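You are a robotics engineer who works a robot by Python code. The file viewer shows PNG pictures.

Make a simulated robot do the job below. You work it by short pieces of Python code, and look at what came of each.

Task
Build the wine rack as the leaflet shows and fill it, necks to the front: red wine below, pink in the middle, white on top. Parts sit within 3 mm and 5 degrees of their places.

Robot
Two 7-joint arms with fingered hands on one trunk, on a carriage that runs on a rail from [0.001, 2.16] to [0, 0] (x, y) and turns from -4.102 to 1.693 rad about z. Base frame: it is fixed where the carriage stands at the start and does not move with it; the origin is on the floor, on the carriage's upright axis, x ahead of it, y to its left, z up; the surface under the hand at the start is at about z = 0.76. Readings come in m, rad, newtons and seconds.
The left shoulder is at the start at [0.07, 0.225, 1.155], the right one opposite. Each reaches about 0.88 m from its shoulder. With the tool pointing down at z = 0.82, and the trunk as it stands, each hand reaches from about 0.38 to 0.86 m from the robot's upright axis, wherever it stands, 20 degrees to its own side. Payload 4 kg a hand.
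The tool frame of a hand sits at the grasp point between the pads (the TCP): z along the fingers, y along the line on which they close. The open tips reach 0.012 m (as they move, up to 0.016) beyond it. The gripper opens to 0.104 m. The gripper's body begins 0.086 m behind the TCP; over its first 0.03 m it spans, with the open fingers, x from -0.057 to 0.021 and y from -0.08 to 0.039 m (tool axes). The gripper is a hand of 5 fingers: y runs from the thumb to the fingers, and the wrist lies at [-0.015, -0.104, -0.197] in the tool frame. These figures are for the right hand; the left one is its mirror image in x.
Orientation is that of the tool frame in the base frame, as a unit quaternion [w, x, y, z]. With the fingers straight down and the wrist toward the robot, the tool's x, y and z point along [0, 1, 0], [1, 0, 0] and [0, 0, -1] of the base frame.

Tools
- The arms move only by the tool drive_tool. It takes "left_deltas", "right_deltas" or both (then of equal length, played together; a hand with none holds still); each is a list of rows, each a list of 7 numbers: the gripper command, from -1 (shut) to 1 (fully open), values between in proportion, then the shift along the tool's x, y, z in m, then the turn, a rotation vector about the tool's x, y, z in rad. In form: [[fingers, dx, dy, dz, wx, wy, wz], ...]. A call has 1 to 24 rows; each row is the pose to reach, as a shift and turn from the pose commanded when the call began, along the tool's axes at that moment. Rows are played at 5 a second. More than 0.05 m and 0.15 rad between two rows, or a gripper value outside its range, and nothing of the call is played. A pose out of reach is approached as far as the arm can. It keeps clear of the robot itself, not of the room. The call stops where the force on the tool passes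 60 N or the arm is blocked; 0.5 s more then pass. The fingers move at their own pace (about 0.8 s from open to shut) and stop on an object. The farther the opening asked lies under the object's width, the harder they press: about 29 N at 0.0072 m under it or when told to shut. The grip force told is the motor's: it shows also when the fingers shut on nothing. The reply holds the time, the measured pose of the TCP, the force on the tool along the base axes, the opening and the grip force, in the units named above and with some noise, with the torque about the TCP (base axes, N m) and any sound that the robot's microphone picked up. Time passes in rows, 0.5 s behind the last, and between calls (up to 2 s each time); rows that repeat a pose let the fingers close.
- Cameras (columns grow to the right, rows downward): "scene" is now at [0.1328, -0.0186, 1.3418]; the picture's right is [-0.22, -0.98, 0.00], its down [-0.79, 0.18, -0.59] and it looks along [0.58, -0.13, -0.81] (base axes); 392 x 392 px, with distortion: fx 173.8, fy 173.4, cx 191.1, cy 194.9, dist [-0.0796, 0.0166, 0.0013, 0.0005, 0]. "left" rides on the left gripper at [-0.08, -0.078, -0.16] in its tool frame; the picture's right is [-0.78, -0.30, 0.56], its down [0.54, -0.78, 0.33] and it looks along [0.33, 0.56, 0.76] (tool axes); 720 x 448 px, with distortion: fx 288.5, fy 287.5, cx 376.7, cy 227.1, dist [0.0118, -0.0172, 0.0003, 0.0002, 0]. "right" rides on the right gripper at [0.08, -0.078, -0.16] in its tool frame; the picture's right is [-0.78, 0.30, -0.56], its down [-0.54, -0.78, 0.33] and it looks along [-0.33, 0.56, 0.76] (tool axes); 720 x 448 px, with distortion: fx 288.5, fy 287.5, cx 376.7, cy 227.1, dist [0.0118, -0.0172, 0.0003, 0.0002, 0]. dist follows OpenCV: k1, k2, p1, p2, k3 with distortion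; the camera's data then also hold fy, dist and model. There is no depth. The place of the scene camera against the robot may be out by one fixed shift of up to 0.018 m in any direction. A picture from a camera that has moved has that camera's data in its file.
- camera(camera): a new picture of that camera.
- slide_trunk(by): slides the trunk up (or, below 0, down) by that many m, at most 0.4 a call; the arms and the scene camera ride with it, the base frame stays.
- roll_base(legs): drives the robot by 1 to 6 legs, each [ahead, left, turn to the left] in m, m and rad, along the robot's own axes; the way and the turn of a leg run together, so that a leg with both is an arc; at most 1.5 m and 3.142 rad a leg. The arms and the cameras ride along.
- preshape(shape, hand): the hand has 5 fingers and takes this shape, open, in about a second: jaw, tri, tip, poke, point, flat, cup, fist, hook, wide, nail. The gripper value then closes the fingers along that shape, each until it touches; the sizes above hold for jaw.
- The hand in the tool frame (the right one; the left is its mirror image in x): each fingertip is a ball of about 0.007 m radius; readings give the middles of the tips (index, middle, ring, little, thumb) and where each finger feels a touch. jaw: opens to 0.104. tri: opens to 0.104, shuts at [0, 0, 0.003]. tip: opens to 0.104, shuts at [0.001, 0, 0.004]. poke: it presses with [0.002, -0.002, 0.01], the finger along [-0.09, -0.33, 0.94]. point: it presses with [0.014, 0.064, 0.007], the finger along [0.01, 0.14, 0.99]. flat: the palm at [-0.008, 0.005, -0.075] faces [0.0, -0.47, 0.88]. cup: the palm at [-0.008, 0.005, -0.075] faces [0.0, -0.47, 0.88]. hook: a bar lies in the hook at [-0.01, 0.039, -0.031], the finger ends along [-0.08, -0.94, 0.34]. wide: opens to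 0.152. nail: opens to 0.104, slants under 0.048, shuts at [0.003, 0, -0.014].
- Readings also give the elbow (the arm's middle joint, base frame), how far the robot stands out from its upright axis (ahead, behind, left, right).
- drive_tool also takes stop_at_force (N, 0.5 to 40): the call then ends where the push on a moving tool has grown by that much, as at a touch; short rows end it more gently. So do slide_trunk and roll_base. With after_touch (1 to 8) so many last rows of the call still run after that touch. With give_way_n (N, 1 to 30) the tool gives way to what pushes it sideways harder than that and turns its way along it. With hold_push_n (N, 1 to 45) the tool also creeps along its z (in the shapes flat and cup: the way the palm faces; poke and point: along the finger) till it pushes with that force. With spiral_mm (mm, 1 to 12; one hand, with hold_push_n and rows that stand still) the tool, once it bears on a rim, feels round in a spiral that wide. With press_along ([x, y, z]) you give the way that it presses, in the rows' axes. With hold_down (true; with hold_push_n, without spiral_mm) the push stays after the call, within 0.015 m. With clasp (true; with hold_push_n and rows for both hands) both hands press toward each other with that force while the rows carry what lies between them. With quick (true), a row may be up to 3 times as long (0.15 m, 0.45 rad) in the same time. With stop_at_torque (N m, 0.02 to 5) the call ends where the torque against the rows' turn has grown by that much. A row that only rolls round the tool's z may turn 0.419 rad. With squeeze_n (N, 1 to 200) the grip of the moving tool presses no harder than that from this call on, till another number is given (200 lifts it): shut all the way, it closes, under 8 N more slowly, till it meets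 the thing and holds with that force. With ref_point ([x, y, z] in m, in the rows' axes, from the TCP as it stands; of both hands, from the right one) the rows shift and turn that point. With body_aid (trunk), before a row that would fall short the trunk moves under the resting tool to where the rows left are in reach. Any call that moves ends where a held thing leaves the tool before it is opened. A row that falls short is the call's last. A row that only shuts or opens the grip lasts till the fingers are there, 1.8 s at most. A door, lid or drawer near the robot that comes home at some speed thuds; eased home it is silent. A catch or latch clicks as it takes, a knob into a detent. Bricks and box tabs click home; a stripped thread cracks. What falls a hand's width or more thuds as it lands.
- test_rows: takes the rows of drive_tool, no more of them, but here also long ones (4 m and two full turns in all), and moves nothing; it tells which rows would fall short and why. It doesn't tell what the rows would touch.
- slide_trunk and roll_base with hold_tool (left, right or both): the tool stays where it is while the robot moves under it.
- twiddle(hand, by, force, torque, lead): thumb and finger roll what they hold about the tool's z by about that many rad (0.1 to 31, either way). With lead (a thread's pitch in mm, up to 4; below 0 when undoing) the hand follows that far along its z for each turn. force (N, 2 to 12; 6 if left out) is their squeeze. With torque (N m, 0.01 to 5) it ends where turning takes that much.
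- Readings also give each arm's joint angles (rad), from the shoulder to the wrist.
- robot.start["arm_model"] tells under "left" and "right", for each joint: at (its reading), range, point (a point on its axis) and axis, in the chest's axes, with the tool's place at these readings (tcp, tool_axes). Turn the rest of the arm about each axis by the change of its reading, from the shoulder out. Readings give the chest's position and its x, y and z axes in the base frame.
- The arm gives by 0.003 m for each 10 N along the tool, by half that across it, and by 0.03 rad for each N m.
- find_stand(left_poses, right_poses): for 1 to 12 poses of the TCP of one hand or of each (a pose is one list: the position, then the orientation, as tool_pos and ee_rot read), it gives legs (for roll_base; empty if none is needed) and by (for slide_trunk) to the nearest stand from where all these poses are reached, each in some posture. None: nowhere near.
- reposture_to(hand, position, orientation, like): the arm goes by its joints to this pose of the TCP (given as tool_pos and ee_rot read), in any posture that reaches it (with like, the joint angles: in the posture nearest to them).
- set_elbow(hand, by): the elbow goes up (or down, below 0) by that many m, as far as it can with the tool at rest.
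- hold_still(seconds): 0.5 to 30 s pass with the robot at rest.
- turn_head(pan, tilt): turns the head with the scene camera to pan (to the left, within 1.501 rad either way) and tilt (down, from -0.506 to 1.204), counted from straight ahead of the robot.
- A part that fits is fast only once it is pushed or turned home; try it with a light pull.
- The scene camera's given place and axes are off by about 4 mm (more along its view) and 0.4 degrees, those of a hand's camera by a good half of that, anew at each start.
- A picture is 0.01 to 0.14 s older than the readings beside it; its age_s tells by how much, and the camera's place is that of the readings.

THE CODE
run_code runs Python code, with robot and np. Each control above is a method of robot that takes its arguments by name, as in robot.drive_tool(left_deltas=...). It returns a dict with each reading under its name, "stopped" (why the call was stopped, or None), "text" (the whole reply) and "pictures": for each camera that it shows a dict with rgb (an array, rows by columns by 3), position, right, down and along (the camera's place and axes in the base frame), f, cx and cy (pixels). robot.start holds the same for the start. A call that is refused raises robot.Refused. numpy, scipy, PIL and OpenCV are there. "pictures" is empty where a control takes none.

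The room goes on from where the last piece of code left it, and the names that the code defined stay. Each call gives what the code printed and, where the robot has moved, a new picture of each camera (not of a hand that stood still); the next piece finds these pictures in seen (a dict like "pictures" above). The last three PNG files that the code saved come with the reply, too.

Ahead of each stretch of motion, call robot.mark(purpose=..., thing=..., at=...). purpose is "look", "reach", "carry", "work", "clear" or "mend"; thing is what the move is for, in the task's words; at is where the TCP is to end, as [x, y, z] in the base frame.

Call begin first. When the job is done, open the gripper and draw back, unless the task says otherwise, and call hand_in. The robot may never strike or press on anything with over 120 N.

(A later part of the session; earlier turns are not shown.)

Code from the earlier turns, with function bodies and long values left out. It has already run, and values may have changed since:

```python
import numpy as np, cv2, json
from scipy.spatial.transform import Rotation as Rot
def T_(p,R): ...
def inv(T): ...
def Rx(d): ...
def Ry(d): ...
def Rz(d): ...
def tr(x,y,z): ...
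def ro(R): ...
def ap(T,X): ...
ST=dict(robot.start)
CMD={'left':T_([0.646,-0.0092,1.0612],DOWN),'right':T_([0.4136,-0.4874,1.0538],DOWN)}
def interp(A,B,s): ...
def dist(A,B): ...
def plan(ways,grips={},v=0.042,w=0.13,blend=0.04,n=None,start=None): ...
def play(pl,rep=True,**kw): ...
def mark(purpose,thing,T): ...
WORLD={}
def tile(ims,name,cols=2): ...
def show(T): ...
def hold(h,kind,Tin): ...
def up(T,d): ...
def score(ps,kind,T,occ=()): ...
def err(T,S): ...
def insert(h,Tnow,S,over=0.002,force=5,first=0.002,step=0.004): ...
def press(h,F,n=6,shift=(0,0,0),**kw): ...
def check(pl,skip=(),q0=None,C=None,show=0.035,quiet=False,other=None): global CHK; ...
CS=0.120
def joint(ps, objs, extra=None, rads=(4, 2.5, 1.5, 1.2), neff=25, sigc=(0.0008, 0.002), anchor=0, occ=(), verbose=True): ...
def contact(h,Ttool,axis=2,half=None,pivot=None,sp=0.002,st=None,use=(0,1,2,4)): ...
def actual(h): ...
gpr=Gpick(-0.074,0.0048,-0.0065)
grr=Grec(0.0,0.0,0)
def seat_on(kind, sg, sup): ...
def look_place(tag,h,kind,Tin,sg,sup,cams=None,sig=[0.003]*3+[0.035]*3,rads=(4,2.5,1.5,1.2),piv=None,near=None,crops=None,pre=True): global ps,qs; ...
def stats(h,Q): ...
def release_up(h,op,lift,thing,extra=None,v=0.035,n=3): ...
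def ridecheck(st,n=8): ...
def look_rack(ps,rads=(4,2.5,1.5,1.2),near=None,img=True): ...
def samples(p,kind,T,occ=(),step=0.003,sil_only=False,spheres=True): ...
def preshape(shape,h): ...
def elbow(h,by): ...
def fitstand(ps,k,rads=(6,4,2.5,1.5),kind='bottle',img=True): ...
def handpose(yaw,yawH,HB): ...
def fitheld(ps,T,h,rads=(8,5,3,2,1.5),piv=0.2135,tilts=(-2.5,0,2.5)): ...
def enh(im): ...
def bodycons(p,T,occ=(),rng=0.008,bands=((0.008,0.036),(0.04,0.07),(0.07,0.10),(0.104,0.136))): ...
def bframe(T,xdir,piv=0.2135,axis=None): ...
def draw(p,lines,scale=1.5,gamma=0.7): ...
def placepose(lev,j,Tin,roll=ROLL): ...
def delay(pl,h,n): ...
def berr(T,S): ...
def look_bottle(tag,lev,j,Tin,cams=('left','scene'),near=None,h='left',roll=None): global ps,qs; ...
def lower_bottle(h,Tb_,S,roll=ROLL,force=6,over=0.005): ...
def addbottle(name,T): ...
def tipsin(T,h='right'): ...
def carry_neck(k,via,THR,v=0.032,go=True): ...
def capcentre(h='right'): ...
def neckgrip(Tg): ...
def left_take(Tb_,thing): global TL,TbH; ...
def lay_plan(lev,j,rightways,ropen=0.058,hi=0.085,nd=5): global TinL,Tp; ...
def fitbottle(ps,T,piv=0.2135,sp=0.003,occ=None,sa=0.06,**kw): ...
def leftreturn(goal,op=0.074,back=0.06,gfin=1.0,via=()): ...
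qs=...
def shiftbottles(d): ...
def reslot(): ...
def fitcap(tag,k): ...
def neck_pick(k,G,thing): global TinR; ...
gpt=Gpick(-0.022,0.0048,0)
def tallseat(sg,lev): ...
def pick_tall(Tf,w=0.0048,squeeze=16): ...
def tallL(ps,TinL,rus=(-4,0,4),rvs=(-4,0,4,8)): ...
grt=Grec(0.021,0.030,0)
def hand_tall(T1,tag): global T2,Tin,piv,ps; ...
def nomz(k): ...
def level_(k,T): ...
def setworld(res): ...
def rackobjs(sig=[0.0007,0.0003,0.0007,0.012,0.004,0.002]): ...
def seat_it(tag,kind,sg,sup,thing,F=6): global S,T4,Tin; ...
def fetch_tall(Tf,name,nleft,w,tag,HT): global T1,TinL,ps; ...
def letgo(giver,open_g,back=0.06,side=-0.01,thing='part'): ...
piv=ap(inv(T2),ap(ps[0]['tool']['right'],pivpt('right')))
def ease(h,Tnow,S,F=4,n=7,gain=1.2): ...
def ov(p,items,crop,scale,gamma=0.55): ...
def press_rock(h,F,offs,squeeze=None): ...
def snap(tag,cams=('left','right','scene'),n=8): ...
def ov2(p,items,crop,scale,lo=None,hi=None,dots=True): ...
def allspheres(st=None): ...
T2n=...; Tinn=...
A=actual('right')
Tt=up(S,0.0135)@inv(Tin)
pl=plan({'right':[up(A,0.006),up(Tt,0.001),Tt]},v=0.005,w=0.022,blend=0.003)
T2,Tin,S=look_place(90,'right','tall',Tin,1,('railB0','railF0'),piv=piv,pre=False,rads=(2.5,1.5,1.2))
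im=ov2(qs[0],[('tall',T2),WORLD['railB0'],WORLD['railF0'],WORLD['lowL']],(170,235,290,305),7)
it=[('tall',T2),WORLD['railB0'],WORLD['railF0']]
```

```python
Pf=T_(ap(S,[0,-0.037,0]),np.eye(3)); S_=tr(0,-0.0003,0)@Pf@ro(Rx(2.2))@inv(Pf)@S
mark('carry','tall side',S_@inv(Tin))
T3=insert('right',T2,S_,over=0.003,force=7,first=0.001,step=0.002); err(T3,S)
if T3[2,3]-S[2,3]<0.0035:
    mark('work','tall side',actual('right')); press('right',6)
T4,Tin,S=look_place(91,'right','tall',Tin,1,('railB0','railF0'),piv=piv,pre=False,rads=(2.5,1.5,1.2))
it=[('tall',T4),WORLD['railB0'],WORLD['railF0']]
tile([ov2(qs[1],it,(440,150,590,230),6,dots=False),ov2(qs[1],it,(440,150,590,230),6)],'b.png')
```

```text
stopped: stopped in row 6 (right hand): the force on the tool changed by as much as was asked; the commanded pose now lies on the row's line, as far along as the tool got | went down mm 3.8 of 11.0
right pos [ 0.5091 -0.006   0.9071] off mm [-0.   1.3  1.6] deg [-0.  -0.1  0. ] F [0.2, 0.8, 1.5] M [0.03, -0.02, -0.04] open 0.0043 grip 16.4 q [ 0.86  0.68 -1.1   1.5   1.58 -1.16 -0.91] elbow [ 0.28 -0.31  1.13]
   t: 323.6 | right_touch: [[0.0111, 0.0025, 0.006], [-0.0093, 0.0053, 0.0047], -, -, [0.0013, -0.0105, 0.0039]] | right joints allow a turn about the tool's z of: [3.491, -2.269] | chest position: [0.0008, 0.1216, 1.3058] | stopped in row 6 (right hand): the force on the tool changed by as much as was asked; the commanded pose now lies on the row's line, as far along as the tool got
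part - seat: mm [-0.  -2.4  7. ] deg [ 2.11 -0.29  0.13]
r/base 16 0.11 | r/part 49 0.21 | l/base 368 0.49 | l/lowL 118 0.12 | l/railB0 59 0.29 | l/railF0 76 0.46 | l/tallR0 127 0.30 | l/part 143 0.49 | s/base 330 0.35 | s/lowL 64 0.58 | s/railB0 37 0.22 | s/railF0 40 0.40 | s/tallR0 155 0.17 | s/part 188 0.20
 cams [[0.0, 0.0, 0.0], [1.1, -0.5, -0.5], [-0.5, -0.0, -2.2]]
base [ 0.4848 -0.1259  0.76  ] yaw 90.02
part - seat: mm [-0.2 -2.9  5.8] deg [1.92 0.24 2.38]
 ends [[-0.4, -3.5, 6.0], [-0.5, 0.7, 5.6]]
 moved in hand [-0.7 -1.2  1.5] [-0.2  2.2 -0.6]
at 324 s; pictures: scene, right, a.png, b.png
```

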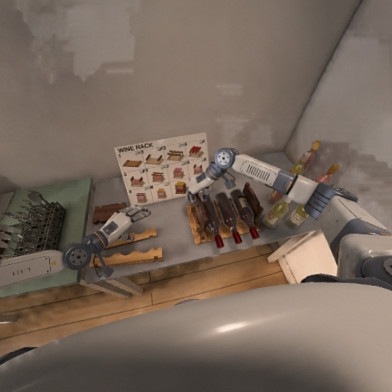

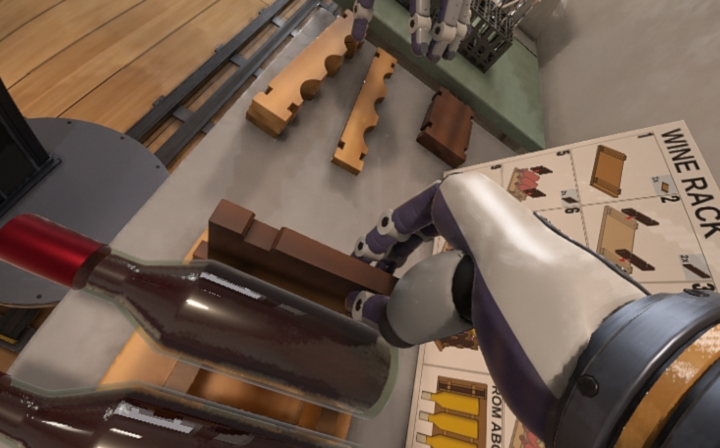

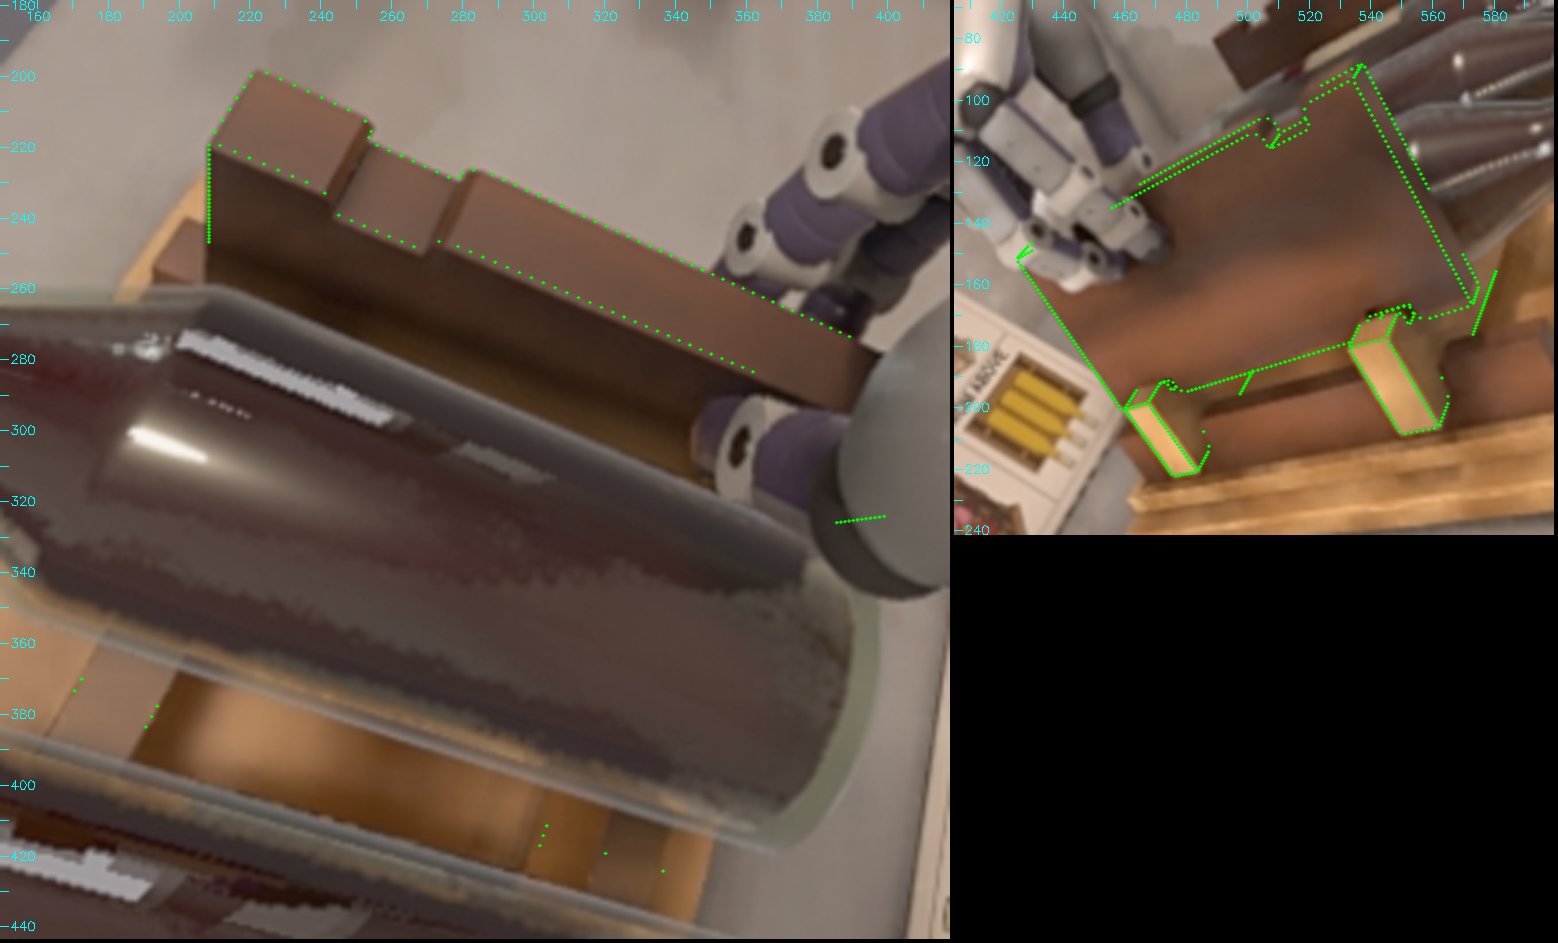

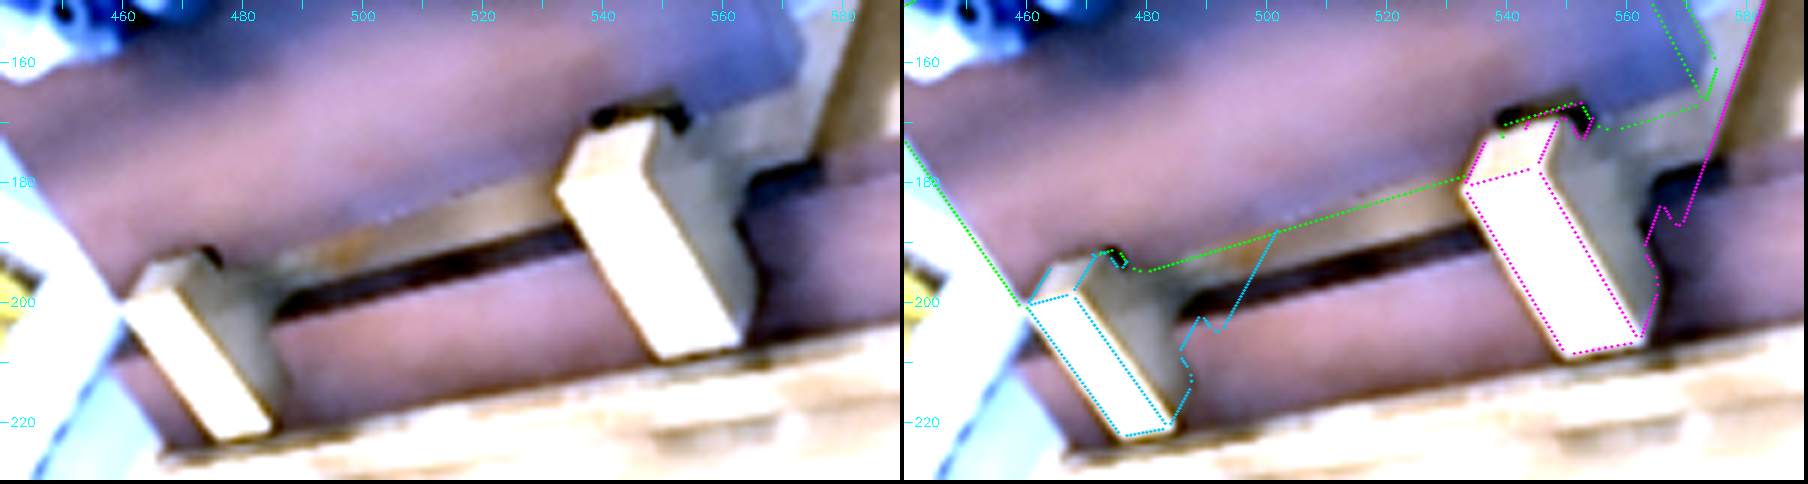

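```python
ps=snap(92,('right','left','scene'),n=16); A=ps[0]['tool']['right']; ex=contact('right',A,pivot=piv)
sig=[0.003]*3+[0.035]*3; outs=[]
for dy in(-0.003,-0.001,0.001):
  for yw in(0,2.4):
    for tl in (0,3):
        T=up(tr(0,dy,0)@T_(S[:3,3],Rz(yw)@Rx(tl))@T_(-S[:3,3],np.eye(3))@S,0.0078)
        objs=rackobjs(); objs['part']=dict(kind='tall',T=T,sig=sig)
        res,qs=joint(ps,objs,extra={'part':ex},rads=(4,2.5,1.5,1.2),verbose=False)
        S1=seat_on('tall',1,('rail',res['railB0'],res['railF0'])); T=res['part']
        ends=[(ap(T,[u,-0.037,0])-ap(S1,[u,-0.037,0]))*1e3 for u in(-0.05,0.05)]
        sc=[score([q],'tall',T,list(WORLD.values())) for q in qs]
        print(dy,yw,tl,np.round(sc,2),np.round(ends,1).tolist(),np.degrees(Rot.from_matrix((T@inv(S1))[:3,:3]).as_rotvec()).round(1)); outs.append((sum(sc),T,res,qs))
outs.sort(key=lambda o:-o[0]); _,Tq,res,qs=outs[0]
it=[('tall',Tq),('rail',res['railB0']),('rail',res['railF0'])]
tile([ov2(qs[1],it,(415,80,590,230),5,dots=False),ov2(qs[1],it,(415,80,590,230),5)],'a.png')
tile([ov2(qs[0],it,(180,185,300,305),7,dots=False),ov2(qs[0],it,(180,185,300,305),7)],'b.png')
```

```text
-0.003 0 0 [0.71 0.62 0.69] [[-1.1, -3.8, 8.9], [-1.2, 1.2, 7.0]] [2.5 1.1 2.9]
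-0.003 0 3 [0.7  0.61 0.67] [[-1.2, -3.5, 9.0], [-1.4, 1.6, 7.0]] [2.9 1.2 2.9]
-0.003 2.4 0 [0.71 0.62 0.69] [[-1.1, -3.8, 8.9], [-1.2, 1.2, 7.0]] [2.5 1.1 2.9]
-0.003 2.4 3 [0.7  0.6  0.67] [[-1.3, -3.5, 9.0], [-1.4, 1.6, 6.9]] [2.9 1.3 2.9]
-0.001 0 0 [0.37 0.55 0.63] [[-0.8, -5.0, 8.9], [-0.9, 0.9, 7.4]] [1.1 0.9 3.4]
-0.001 0 3 [0.7  0.61 0.67] [[-1.2, -3.5, 9.0], [-1.4, 1.6, 6.9]] [2.9 1.3 2.9]
-0.001 2.4 0 [0.71 0.61 0.68] [[-1.1, -3.9, 8.9], [-1.2, 1.2, 7.0]] [2.5 1.1 2.9]
-0.001 2.4 3 [0.7  0.6  0.66] [[-1.2, -3.7, 8.9], [-1.3, 1.5, 6.8]] [3.  1.3 2.9]
0.001 0 0 [0.11 0.55 0.66] [[-1.1, -3.4, 9.4], [-1.2, 0.4, 7.6]] [1.  1.  2.2]
0.001 0 3 [0.14 0.59 0.69] [[-1.7, -1.9, 9.6], [-1.8, 1.9, 7.0]] [3.3 1.6 2.1]
0.001 2.4 0 [0.6  0.58 0.68] [[-1.1, -3.7, 9.0], [-1.3, 1.8, 7.1]] [2.6 1.1 3.1]
0.001 2.4 3 [0.71 0.6  0.67] [[-1.3, -3.3, 9.1], [-1.5, 1.8, 6.9]] [3.1 1.3 2.9]
at 324 s; pictures: a.png, b.png
```

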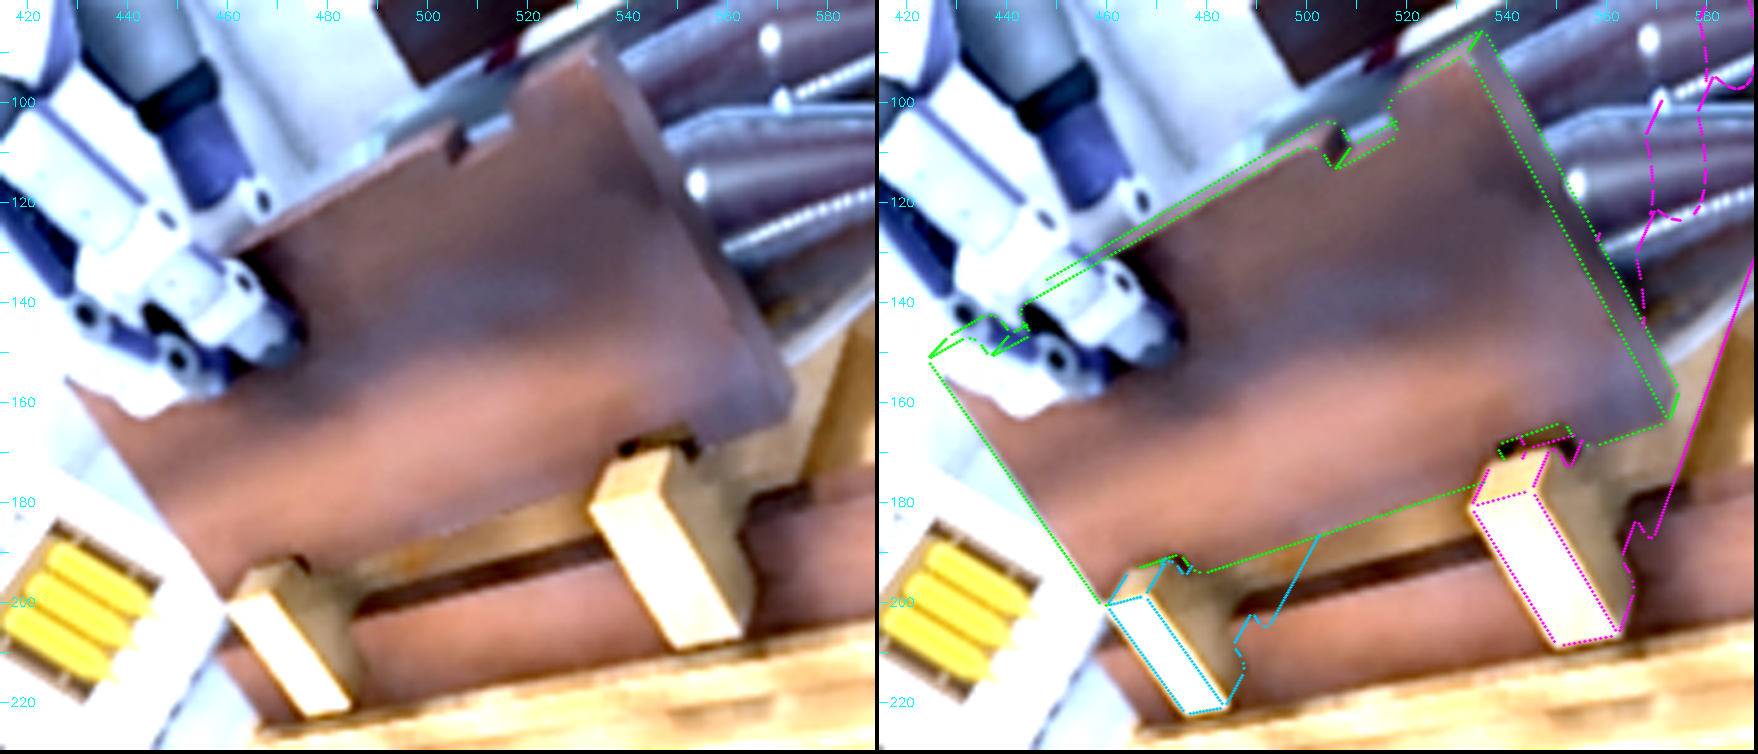

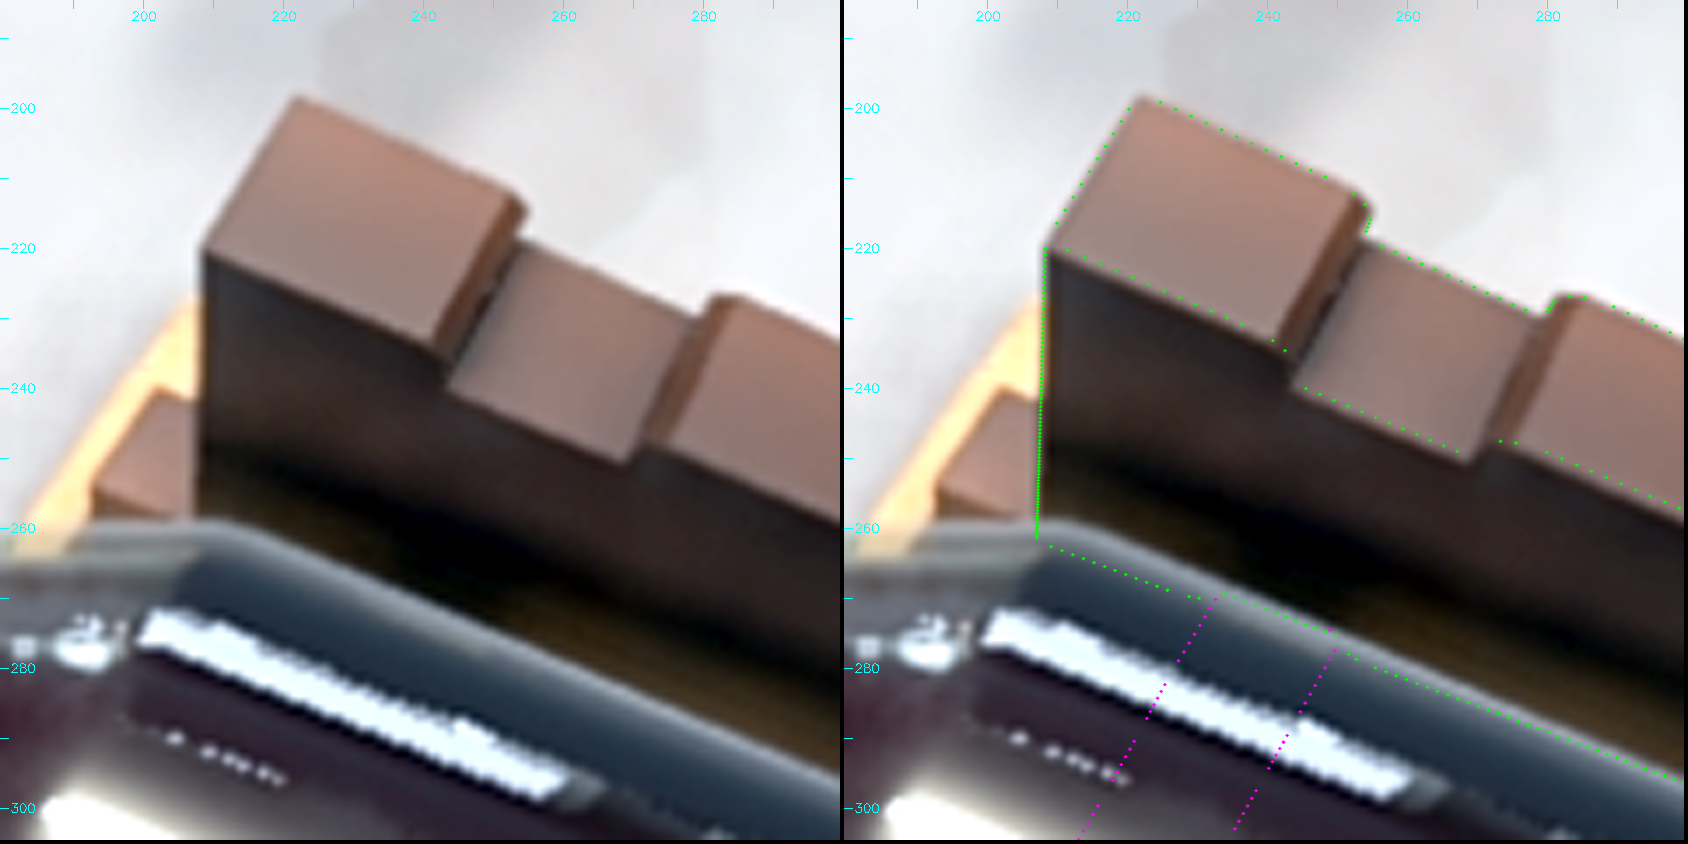

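```python
def ends_(T,S,kind='tall'):
    hh={'rail':0.013,'tall':0.037}[kind]; return np.array([(ap(T,[u,-hh,0])-ap(S,[u,-hh,0]))*1e3 for u in((-CS,CS) if kind=='rail' else (-0.05,0.05))])
setworld(res); S=tallseat(1,0); T2=Tq; Tin=inv(A)@T2; print(ends_(T2,S).round(1))
Pf=T_(ap(S,[0,-0.037,0]),np.eye(3)); S_=Pf@ro(Rx(1.5))@inv(Pf)@S
A=actual('right'); CMD['right']=A; Tt=up(S_,0.0115)@inv(Tin); print(((Tt[:3,3]-A[:3,3])*1e3).round(1),dist(A,Tt))
mark('mend','tall side',Tt)
pl={'right':[(up(A,0.003),-1),(up(interp(A,Tt,0.3),0.003),-1),(up(interp(A,Tt,0.7),0.002),-1),(up(Tt,0.001),-1),(Tt,-1)]}
play(pl)
def relook(tag,kind,sg,sup,Tin,n=12,cams=('right','left','scene'),dz=None):
    global ps,qs
    ps=snap(tag,cams,n=n); A=ps[0]['tool']['right']; ex=contact('right',A,pivot=piv); sig=[0.003]*3+[0.035]*3; T0=A@Tin; outs=[]; Pv=T_(piv,np.eye(3))
    for a,b in((0,0),(2,0),(-2,0),(0,2),(0,-2)):
        T=T0@Pv@ro(Rx(a)@Ry(b))@inv(Pv); objs=rackobjs(); objs['part']=dict(kind=kind,T=T,sig=sig)
        res,q=joint(ps,objs,extra={'part':ex},rads=(4,2.5,1.5,1.2),verbose=False,occ=[WORLD[k] for k in WORLD if k not in objs])
        S1=seat_on(kind,sg,(WORLD[sup[0]][0],res[sup[0]],res[sup[1]])); T=res['part']; sc=[score([p],kind,T,list(WORLD.values())) for p in q]
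        print(np.round(sc,2),ends_(T,S1,kind).round(1).tolist(),np.degrees(Rot.from_matrix((T@inv(S1))[:3,:3]).as_rotvec()).round(1)); outs.append((sum(sc),T,res,q,S1))
    outs.sort(key=lambda o:-o[0]); _,T,res,qs,S1=outs[0]; setworld(res); print('best',ends_(T,S1,kind).round(1).tolist()); err(T,S1)
    D=inv(Tin)@inv(A)@T; print(' moved in hand',(D[:3,3]*1e3).round(1),np.degrees(Rot.from_matrix(D[:3,:3]).as_rotvec()).round(1))
    return T,inv(A)@T,S1
T2,Tin,S=relook(93,'tall',1,('railB0','railF0'),Tin)
it=[('tall',T2),WORLD['railB0'],WORLD['railF0']]
tile([ov2(qs[1],it,(415,80,590,230),5,dots=False),ov2(qs[1],it,(415,80,590,230),5)],'a.png')
tile([ov2(qs[0],it,(180,185,300,305),7,dots=False),ov2(qs[0],it,(180,185,300,305),7)],'b.png')
```

```text
[[-1.1 -3.8  8.4]
 [-1.2  1.2  6.5]]
[-0.1  1.3  4.5] (np.float64(0.004678851205012646), np.float64(0.05654623777434441))
right pos [ 0.5077 -0.0042  0.9089] off mm [-1.3  1.8 -1.1] deg [-0.1  0.1  0.3] F [-0.7, 0.7, -0.4] M [0.0, 0.04, 0.01] open 0.0045 grip 16.1 q [ 0.85  0.69 -1.1   1.55  1.53 -1.13 -0.83] elbow [ 0.28 -0.31  1.13]
   t: 325.1 | right_touch: [[0.0072, 0.0045, 0.0049], [-0.0091, 0.005, 0.0035], -, -, [0.0005, -0.0098, 0.0025]] | right joints allow a turn about the tool's z of: [2.269, -2.443] | chest position: [0.0012, 0.1213, 1.3058]
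[0.44 0.46 0.54] [[0.3, -0.3, 9.1], [0.2, -4.9, 9.7]] [-2.1 -0.2 -2.7]
[0.2  0.24 0.38] [[0.2, 1.1, 9.4], [0.2, 1.9, 9.6]] [ 2.4 -0.1  0.5]
[0.22 0.44 0.52] [[-1.6, -0.3, 9.0], [-1.7, -4.6, 9.6]] [-2.2 -0.2 -2.5]
[0.15 0.25 0.4 ] [[1.1, -4.5, 7.1], [0.9, 1.4, 10.1]] [ 0.7 -1.7  3.4]
[0.71 0.61 0.57] [[-0.2, 0.8, 9.5], [-0.4, -5.7, 9.3]] [-2.4  0.2 -3.7]
best [[-0.2, 0.8, 9.5], [-0.4, -5.7, 9.3]]
part - seat: mm [-0.1 -0.9  9.4] deg [-2.37  0.23 -3.74]
 moved in hand [ 1.2 -0.5 -0.7] [-3.8 -4.  -0.1]
at 325 s; pictures: scene, a.png, b.png
```

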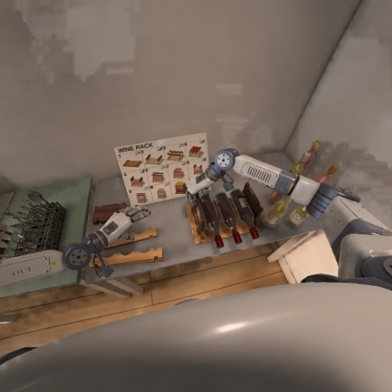

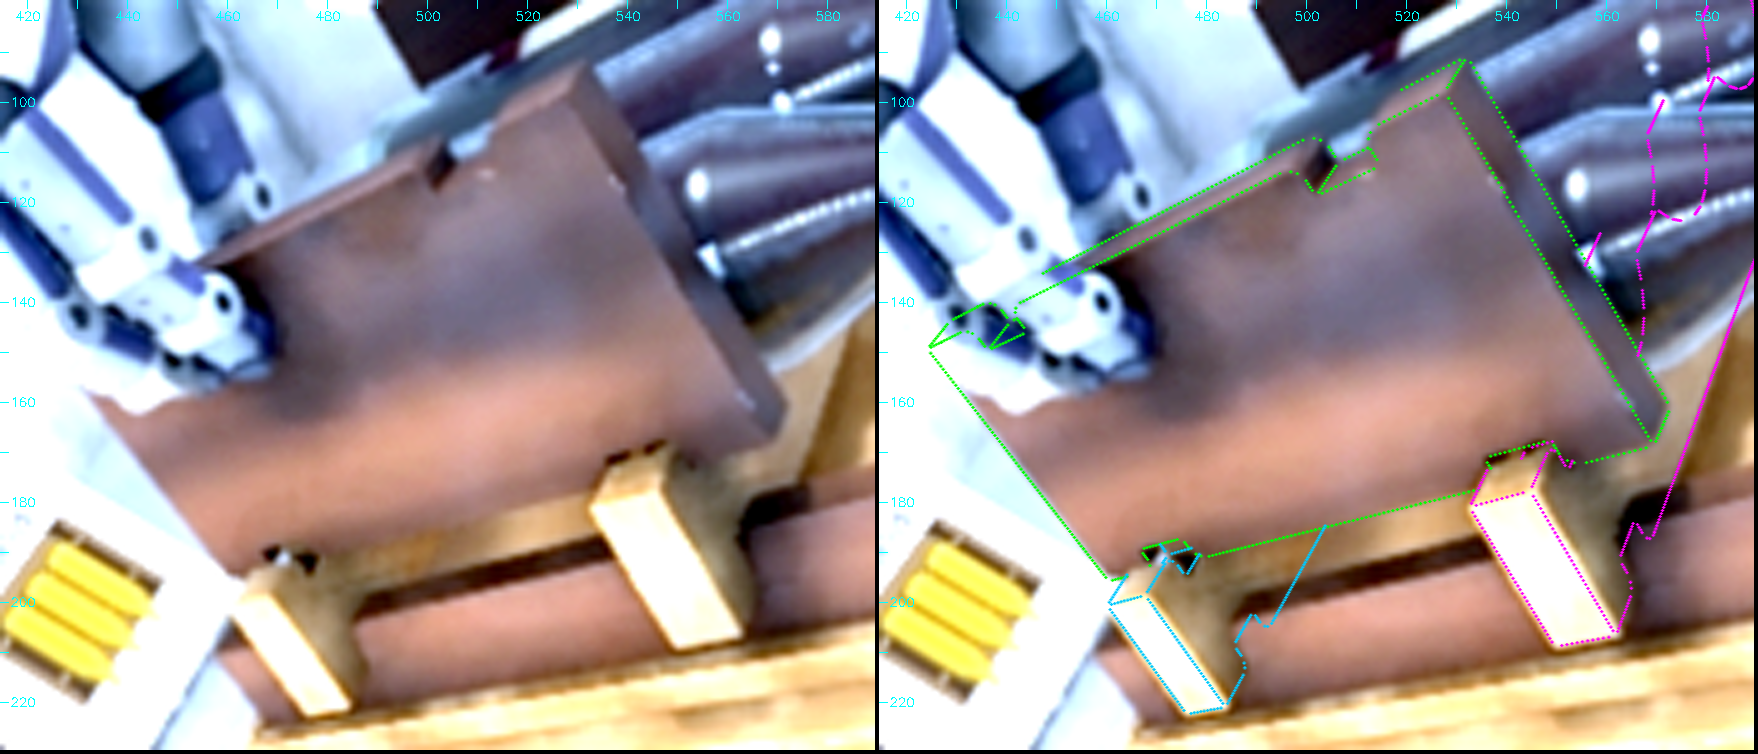

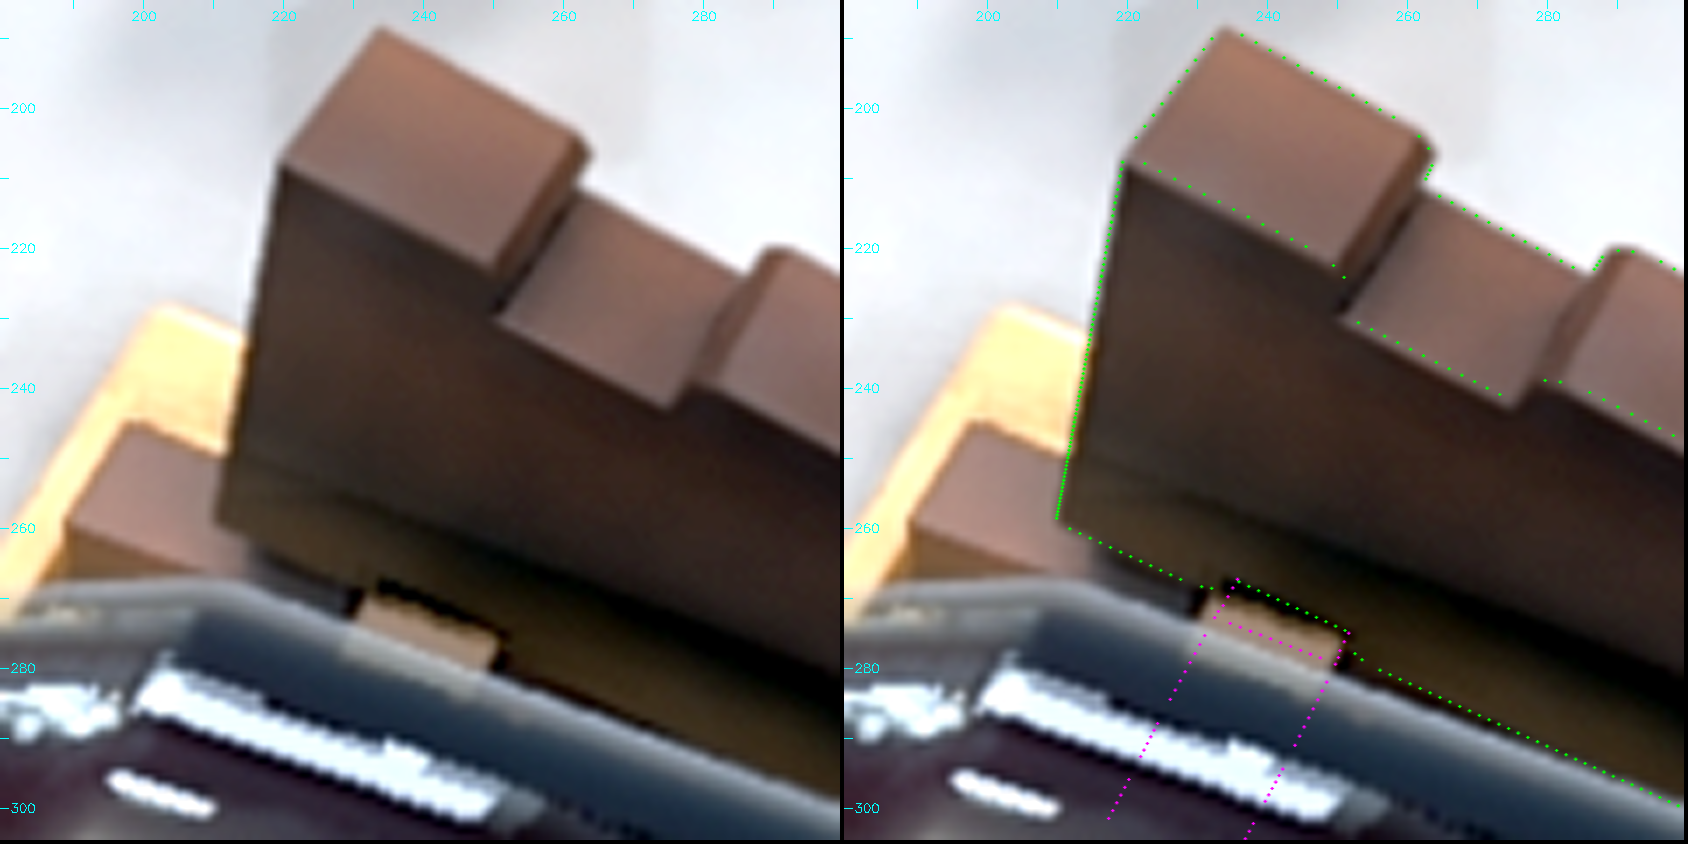

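```python
A=actual('right'); CMD['right']=A; Tin=inv(ps[0]['tool']['right'])@T2; Tt=up(S,0.0115)@inv(Tin); print(((Tt[:3,3]-A[:3,3])*1e3).round(1),dist(A,Tt))
mark('mend','tall side',Tt)
pl={'right':[(up(interp(A,Tt,0.15),0.001),-1),(up(interp(A,Tt,0.45),0.001),-1),(up(interp(A,Tt,0.8),0.0005),-1),(Tt,-1),(Tt,-1)]}
play(pl)
T2,Tin,S=relook(94,'tall',1,('railB0','railF0'),Tin)
it=[('tall',T2),WORLD['railB0'],WORLD['railF0']]
tile([ov2(qs[1],it,(415,80,590,230),5,dots=False),ov2(qs[1],it,(415,80,590,230),5)],'a.png')
tile([ov2(qs[0],it,(180,185,300,305),7,dots=False),ov2(qs[0],it,(180,185,300,305),7)],'b.png')
```

```text
[-0.2  1.1  2.3] (np.float64(0.002545193764061953), np.float64(0.07732858741832396))
right pos [ 0.5071 -0.0036  0.911 ] off mm [-0.3  0.3  0.7] deg [-0.3  0.2 -0. ] F [0.3, 1.4, 0.7] M [-0.01, -0.01, -0.01] open 0.0045 grip 15.9 q [ 0.85  0.68 -1.08  1.52  1.59 -1.16 -0.92] elbow [ 0.28 -0.31  1.13]
   t: 326.5 | right_touch: [[0.0083, 0.0035, 0.0051], [-0.0084, 0.0051, 0.0045], -, -, [0.0001, -0.0082, 0.0031]] | right joints allow a turn about the tool's z of: [2.443, -2.269] | chest position: [0.0012, 0.1213, 1.3058]
[0.72 0.58 0.62] [[-0.2, 0.4, 10.9], [-0.3, -1.7, 11.7]] [-1.  -0.4 -1.2]
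[0.73 0.58 0.63] [[-0.3, 0.5, 11.0], [-0.3, -1.6, 11.7]] [-0.9 -0.4 -1.2]
[0.72 0.58 0.62] [[-0.3, 0.4, 10.9], [-0.3, -1.7, 11.6]] [-1.  -0.4 -1.2]
[0.72 0.58 0.62] [[-0.2, 0.4, 10.9], [-0.3, -1.7, 11.7]] [-1.  -0.4 -1.2]
[0.72 0.58 0.62] [[-0.2, 0.5, 10.9], [-0.3, -1.7, 11.7]] [-1.  -0.4 -1.2]
best [[-0.3, 0.5, 11.0], [-0.3, -1.6, 11.7]]
part - seat: mm [-0.5  0.1 11.3] deg [-0.94 -0.38 -1.21]
 moved in hand [-0.8 -0.5 -1.1] [-0.6 -1.2  0.6]
at 327 s; pictures: scene, right, a.png, b.png
```

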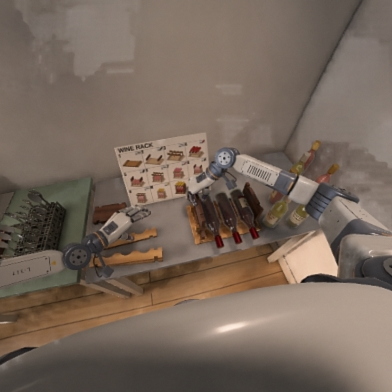

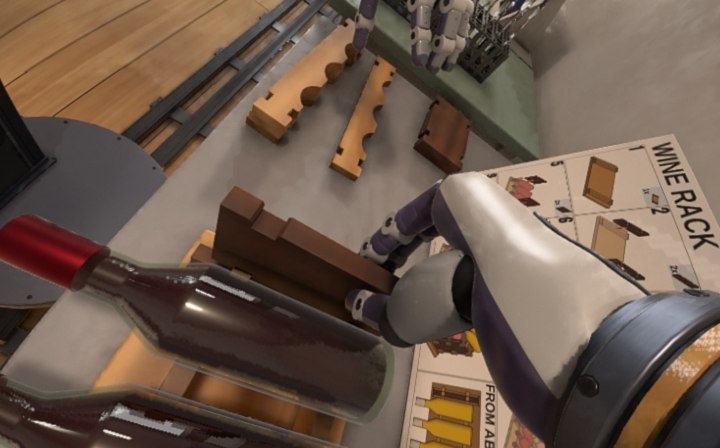

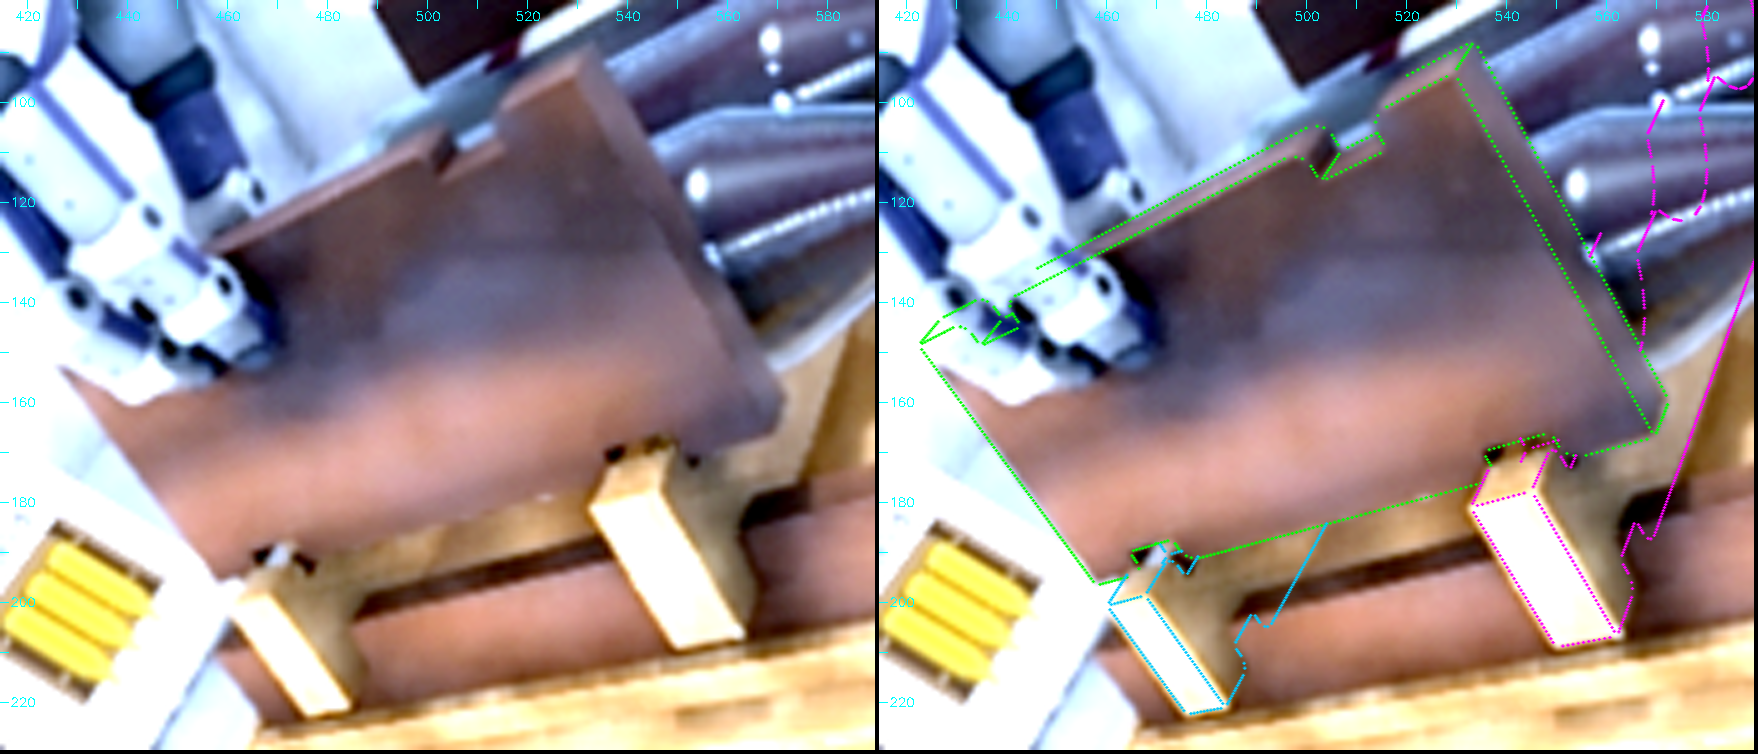

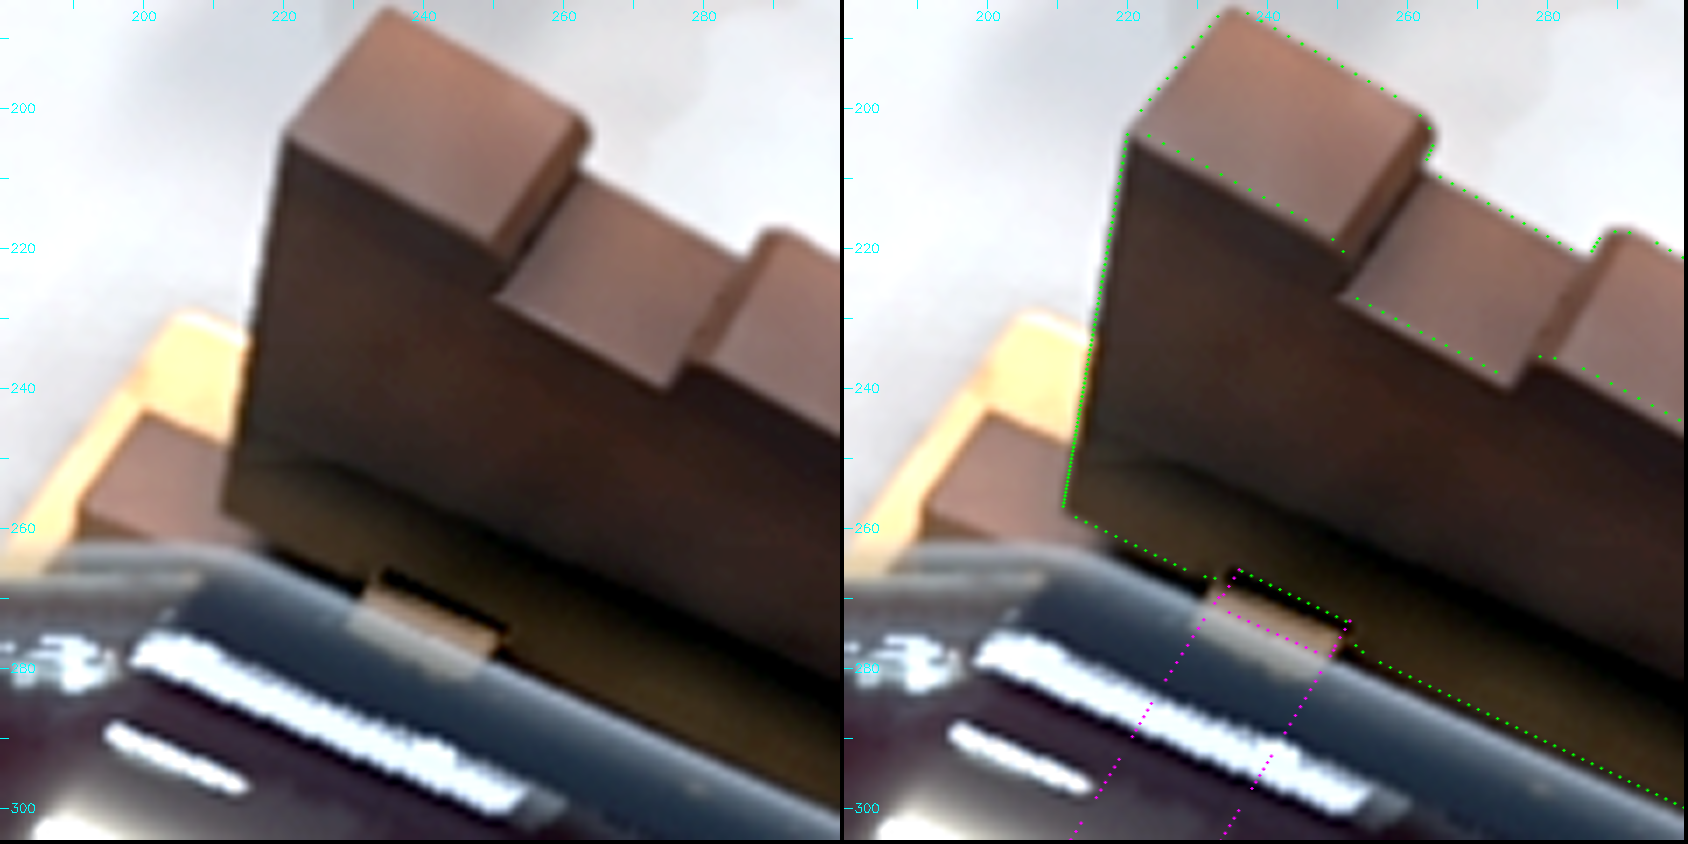

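```python
Pf=T_(ap(S,[0,-0.037,0]),np.eye(3)); S_=tr(0,-0.0003,0)@Pf@ro(Rx(-0.9))@inv(Pf)@S
mark('carry','tall side',S_@inv(Tin))
T3=insert('right',T2,S_,over=0.003,force=6,first=0.0005,step=0.0017); err(T3,S)
if T3[2,3]-S[2,3]<0.0035:
    mark('work','tall side',actual('right')); press('right',6)
T4,Tin4,S=relook(95,'tall',1,('railB0','railF0'),Tin)
it=[('tall',T4),WORLD['railB0'],WORLD['railF0']]
tile([ov2(qs[1],it,(415,80,590,230),5,dots=False),ov2(qs[1],it,(415,80,590,230),5)],'a.png')
tile([ov2(qs[0],it,(180,185,300,305),7,dots=False),ov2(qs[0],it,(180,185,300,305),7)],'b.png')
```

```text
stopped: None | went down mm 11.2 of 11.3
right pos [ 0.5088 -0.0048  0.9   ] off mm [ 1.3 -1.6  3.8] deg [ 0.  -0.5 -0.1] F [-3.0, -0.6, 4.9] M [0.0, 0.0, -0.03] open 0.0045 grip 15.8 q [ 0.84  0.66 -1.09  1.48  1.59 -1.16 -0.97] elbow [ 0.28 -0.3   1.13]
   t: 328.8 | right_touch: [[0.0087, 0.0051, 0.0044], [-0.0082, 0.0049, 0.004], -, -, [0.0003, -0.0092, 0.0031]] | right joints allow a turn about the tool's z of: [2.443, -2.269] | chest position: [-0.0003, 0.1223, 1.3059]
part - seat: mm [ 1.  -0.1  0.1] deg [-0.88 -0.4  -0.24]
stopped: None | moved mm [ 0.1  0.2 -0.1]
right pos [ 0.5089 -0.0046  0.8999] off mm [ 0.5 -1.   0.6] deg [-0.  -0.1  0. ] F [-2.6, -0.5, 6.0] M [0.03, 0.02, -0.02] open 0.0046 grip 16.1 q [ 0.84  0.66 -1.09  1.48  1.59 -1.16 -0.97] elbow [ 0.28 -0.3   1.13]
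   t: 330.1 | left_mean force: [0.11, -0.18, 0.2] | right_mean force: [-2.74, -0.51, 5.73] | right_touch: [[0.0077, 0.0055, 0.0047], [-0.0086, 0.0051, 0.0044], -, -, [0.001, -0.0087, 0.0023]] | right joints allow a turn about the tool's z of: [2.443, -2.269] | chest position: [-0.0005, 0.1222, 1.3058]
[0.74 0.49 0.53] [[-0.8, 0.9, 1.0], [-0.8, 1.6, 0.7]] [-0.   0.2  0.4]
[0.74 0.49 0.54] [[-0.9, 1.1, 1.1], [-0.9, 1.8, 0.6]] [0.2 0.2 0.4]
[0.75 0.49 0.51] [[-0.6, 0.6, 0.9], [-0.6, 1.2, 0.8]] [-0.3  0.1  0.4]
[0.75 0.49 0.53] [[-0.8, 0.9, 1.0], [-0.8, 1.5, 0.7]] [-0.   0.2  0.4]
[0.74 0.49 0.53] [[-0.8, 0.9, 1.0], [-0.8, 1.6, 0.7]] [-0.   0.2  0.4]
best [[-0.8, 0.9, 1.0], [-0.8, 1.5, 0.7]]
part - seat: mm [-0.7  1.2  0.9] deg [-0.04  0.18  0.39]
 moved in hand [-0.2  1.  -0.9] [ 0.8  0.4 -0.6]
at 330 s; pictures: scene, right, a.png, b.png
```

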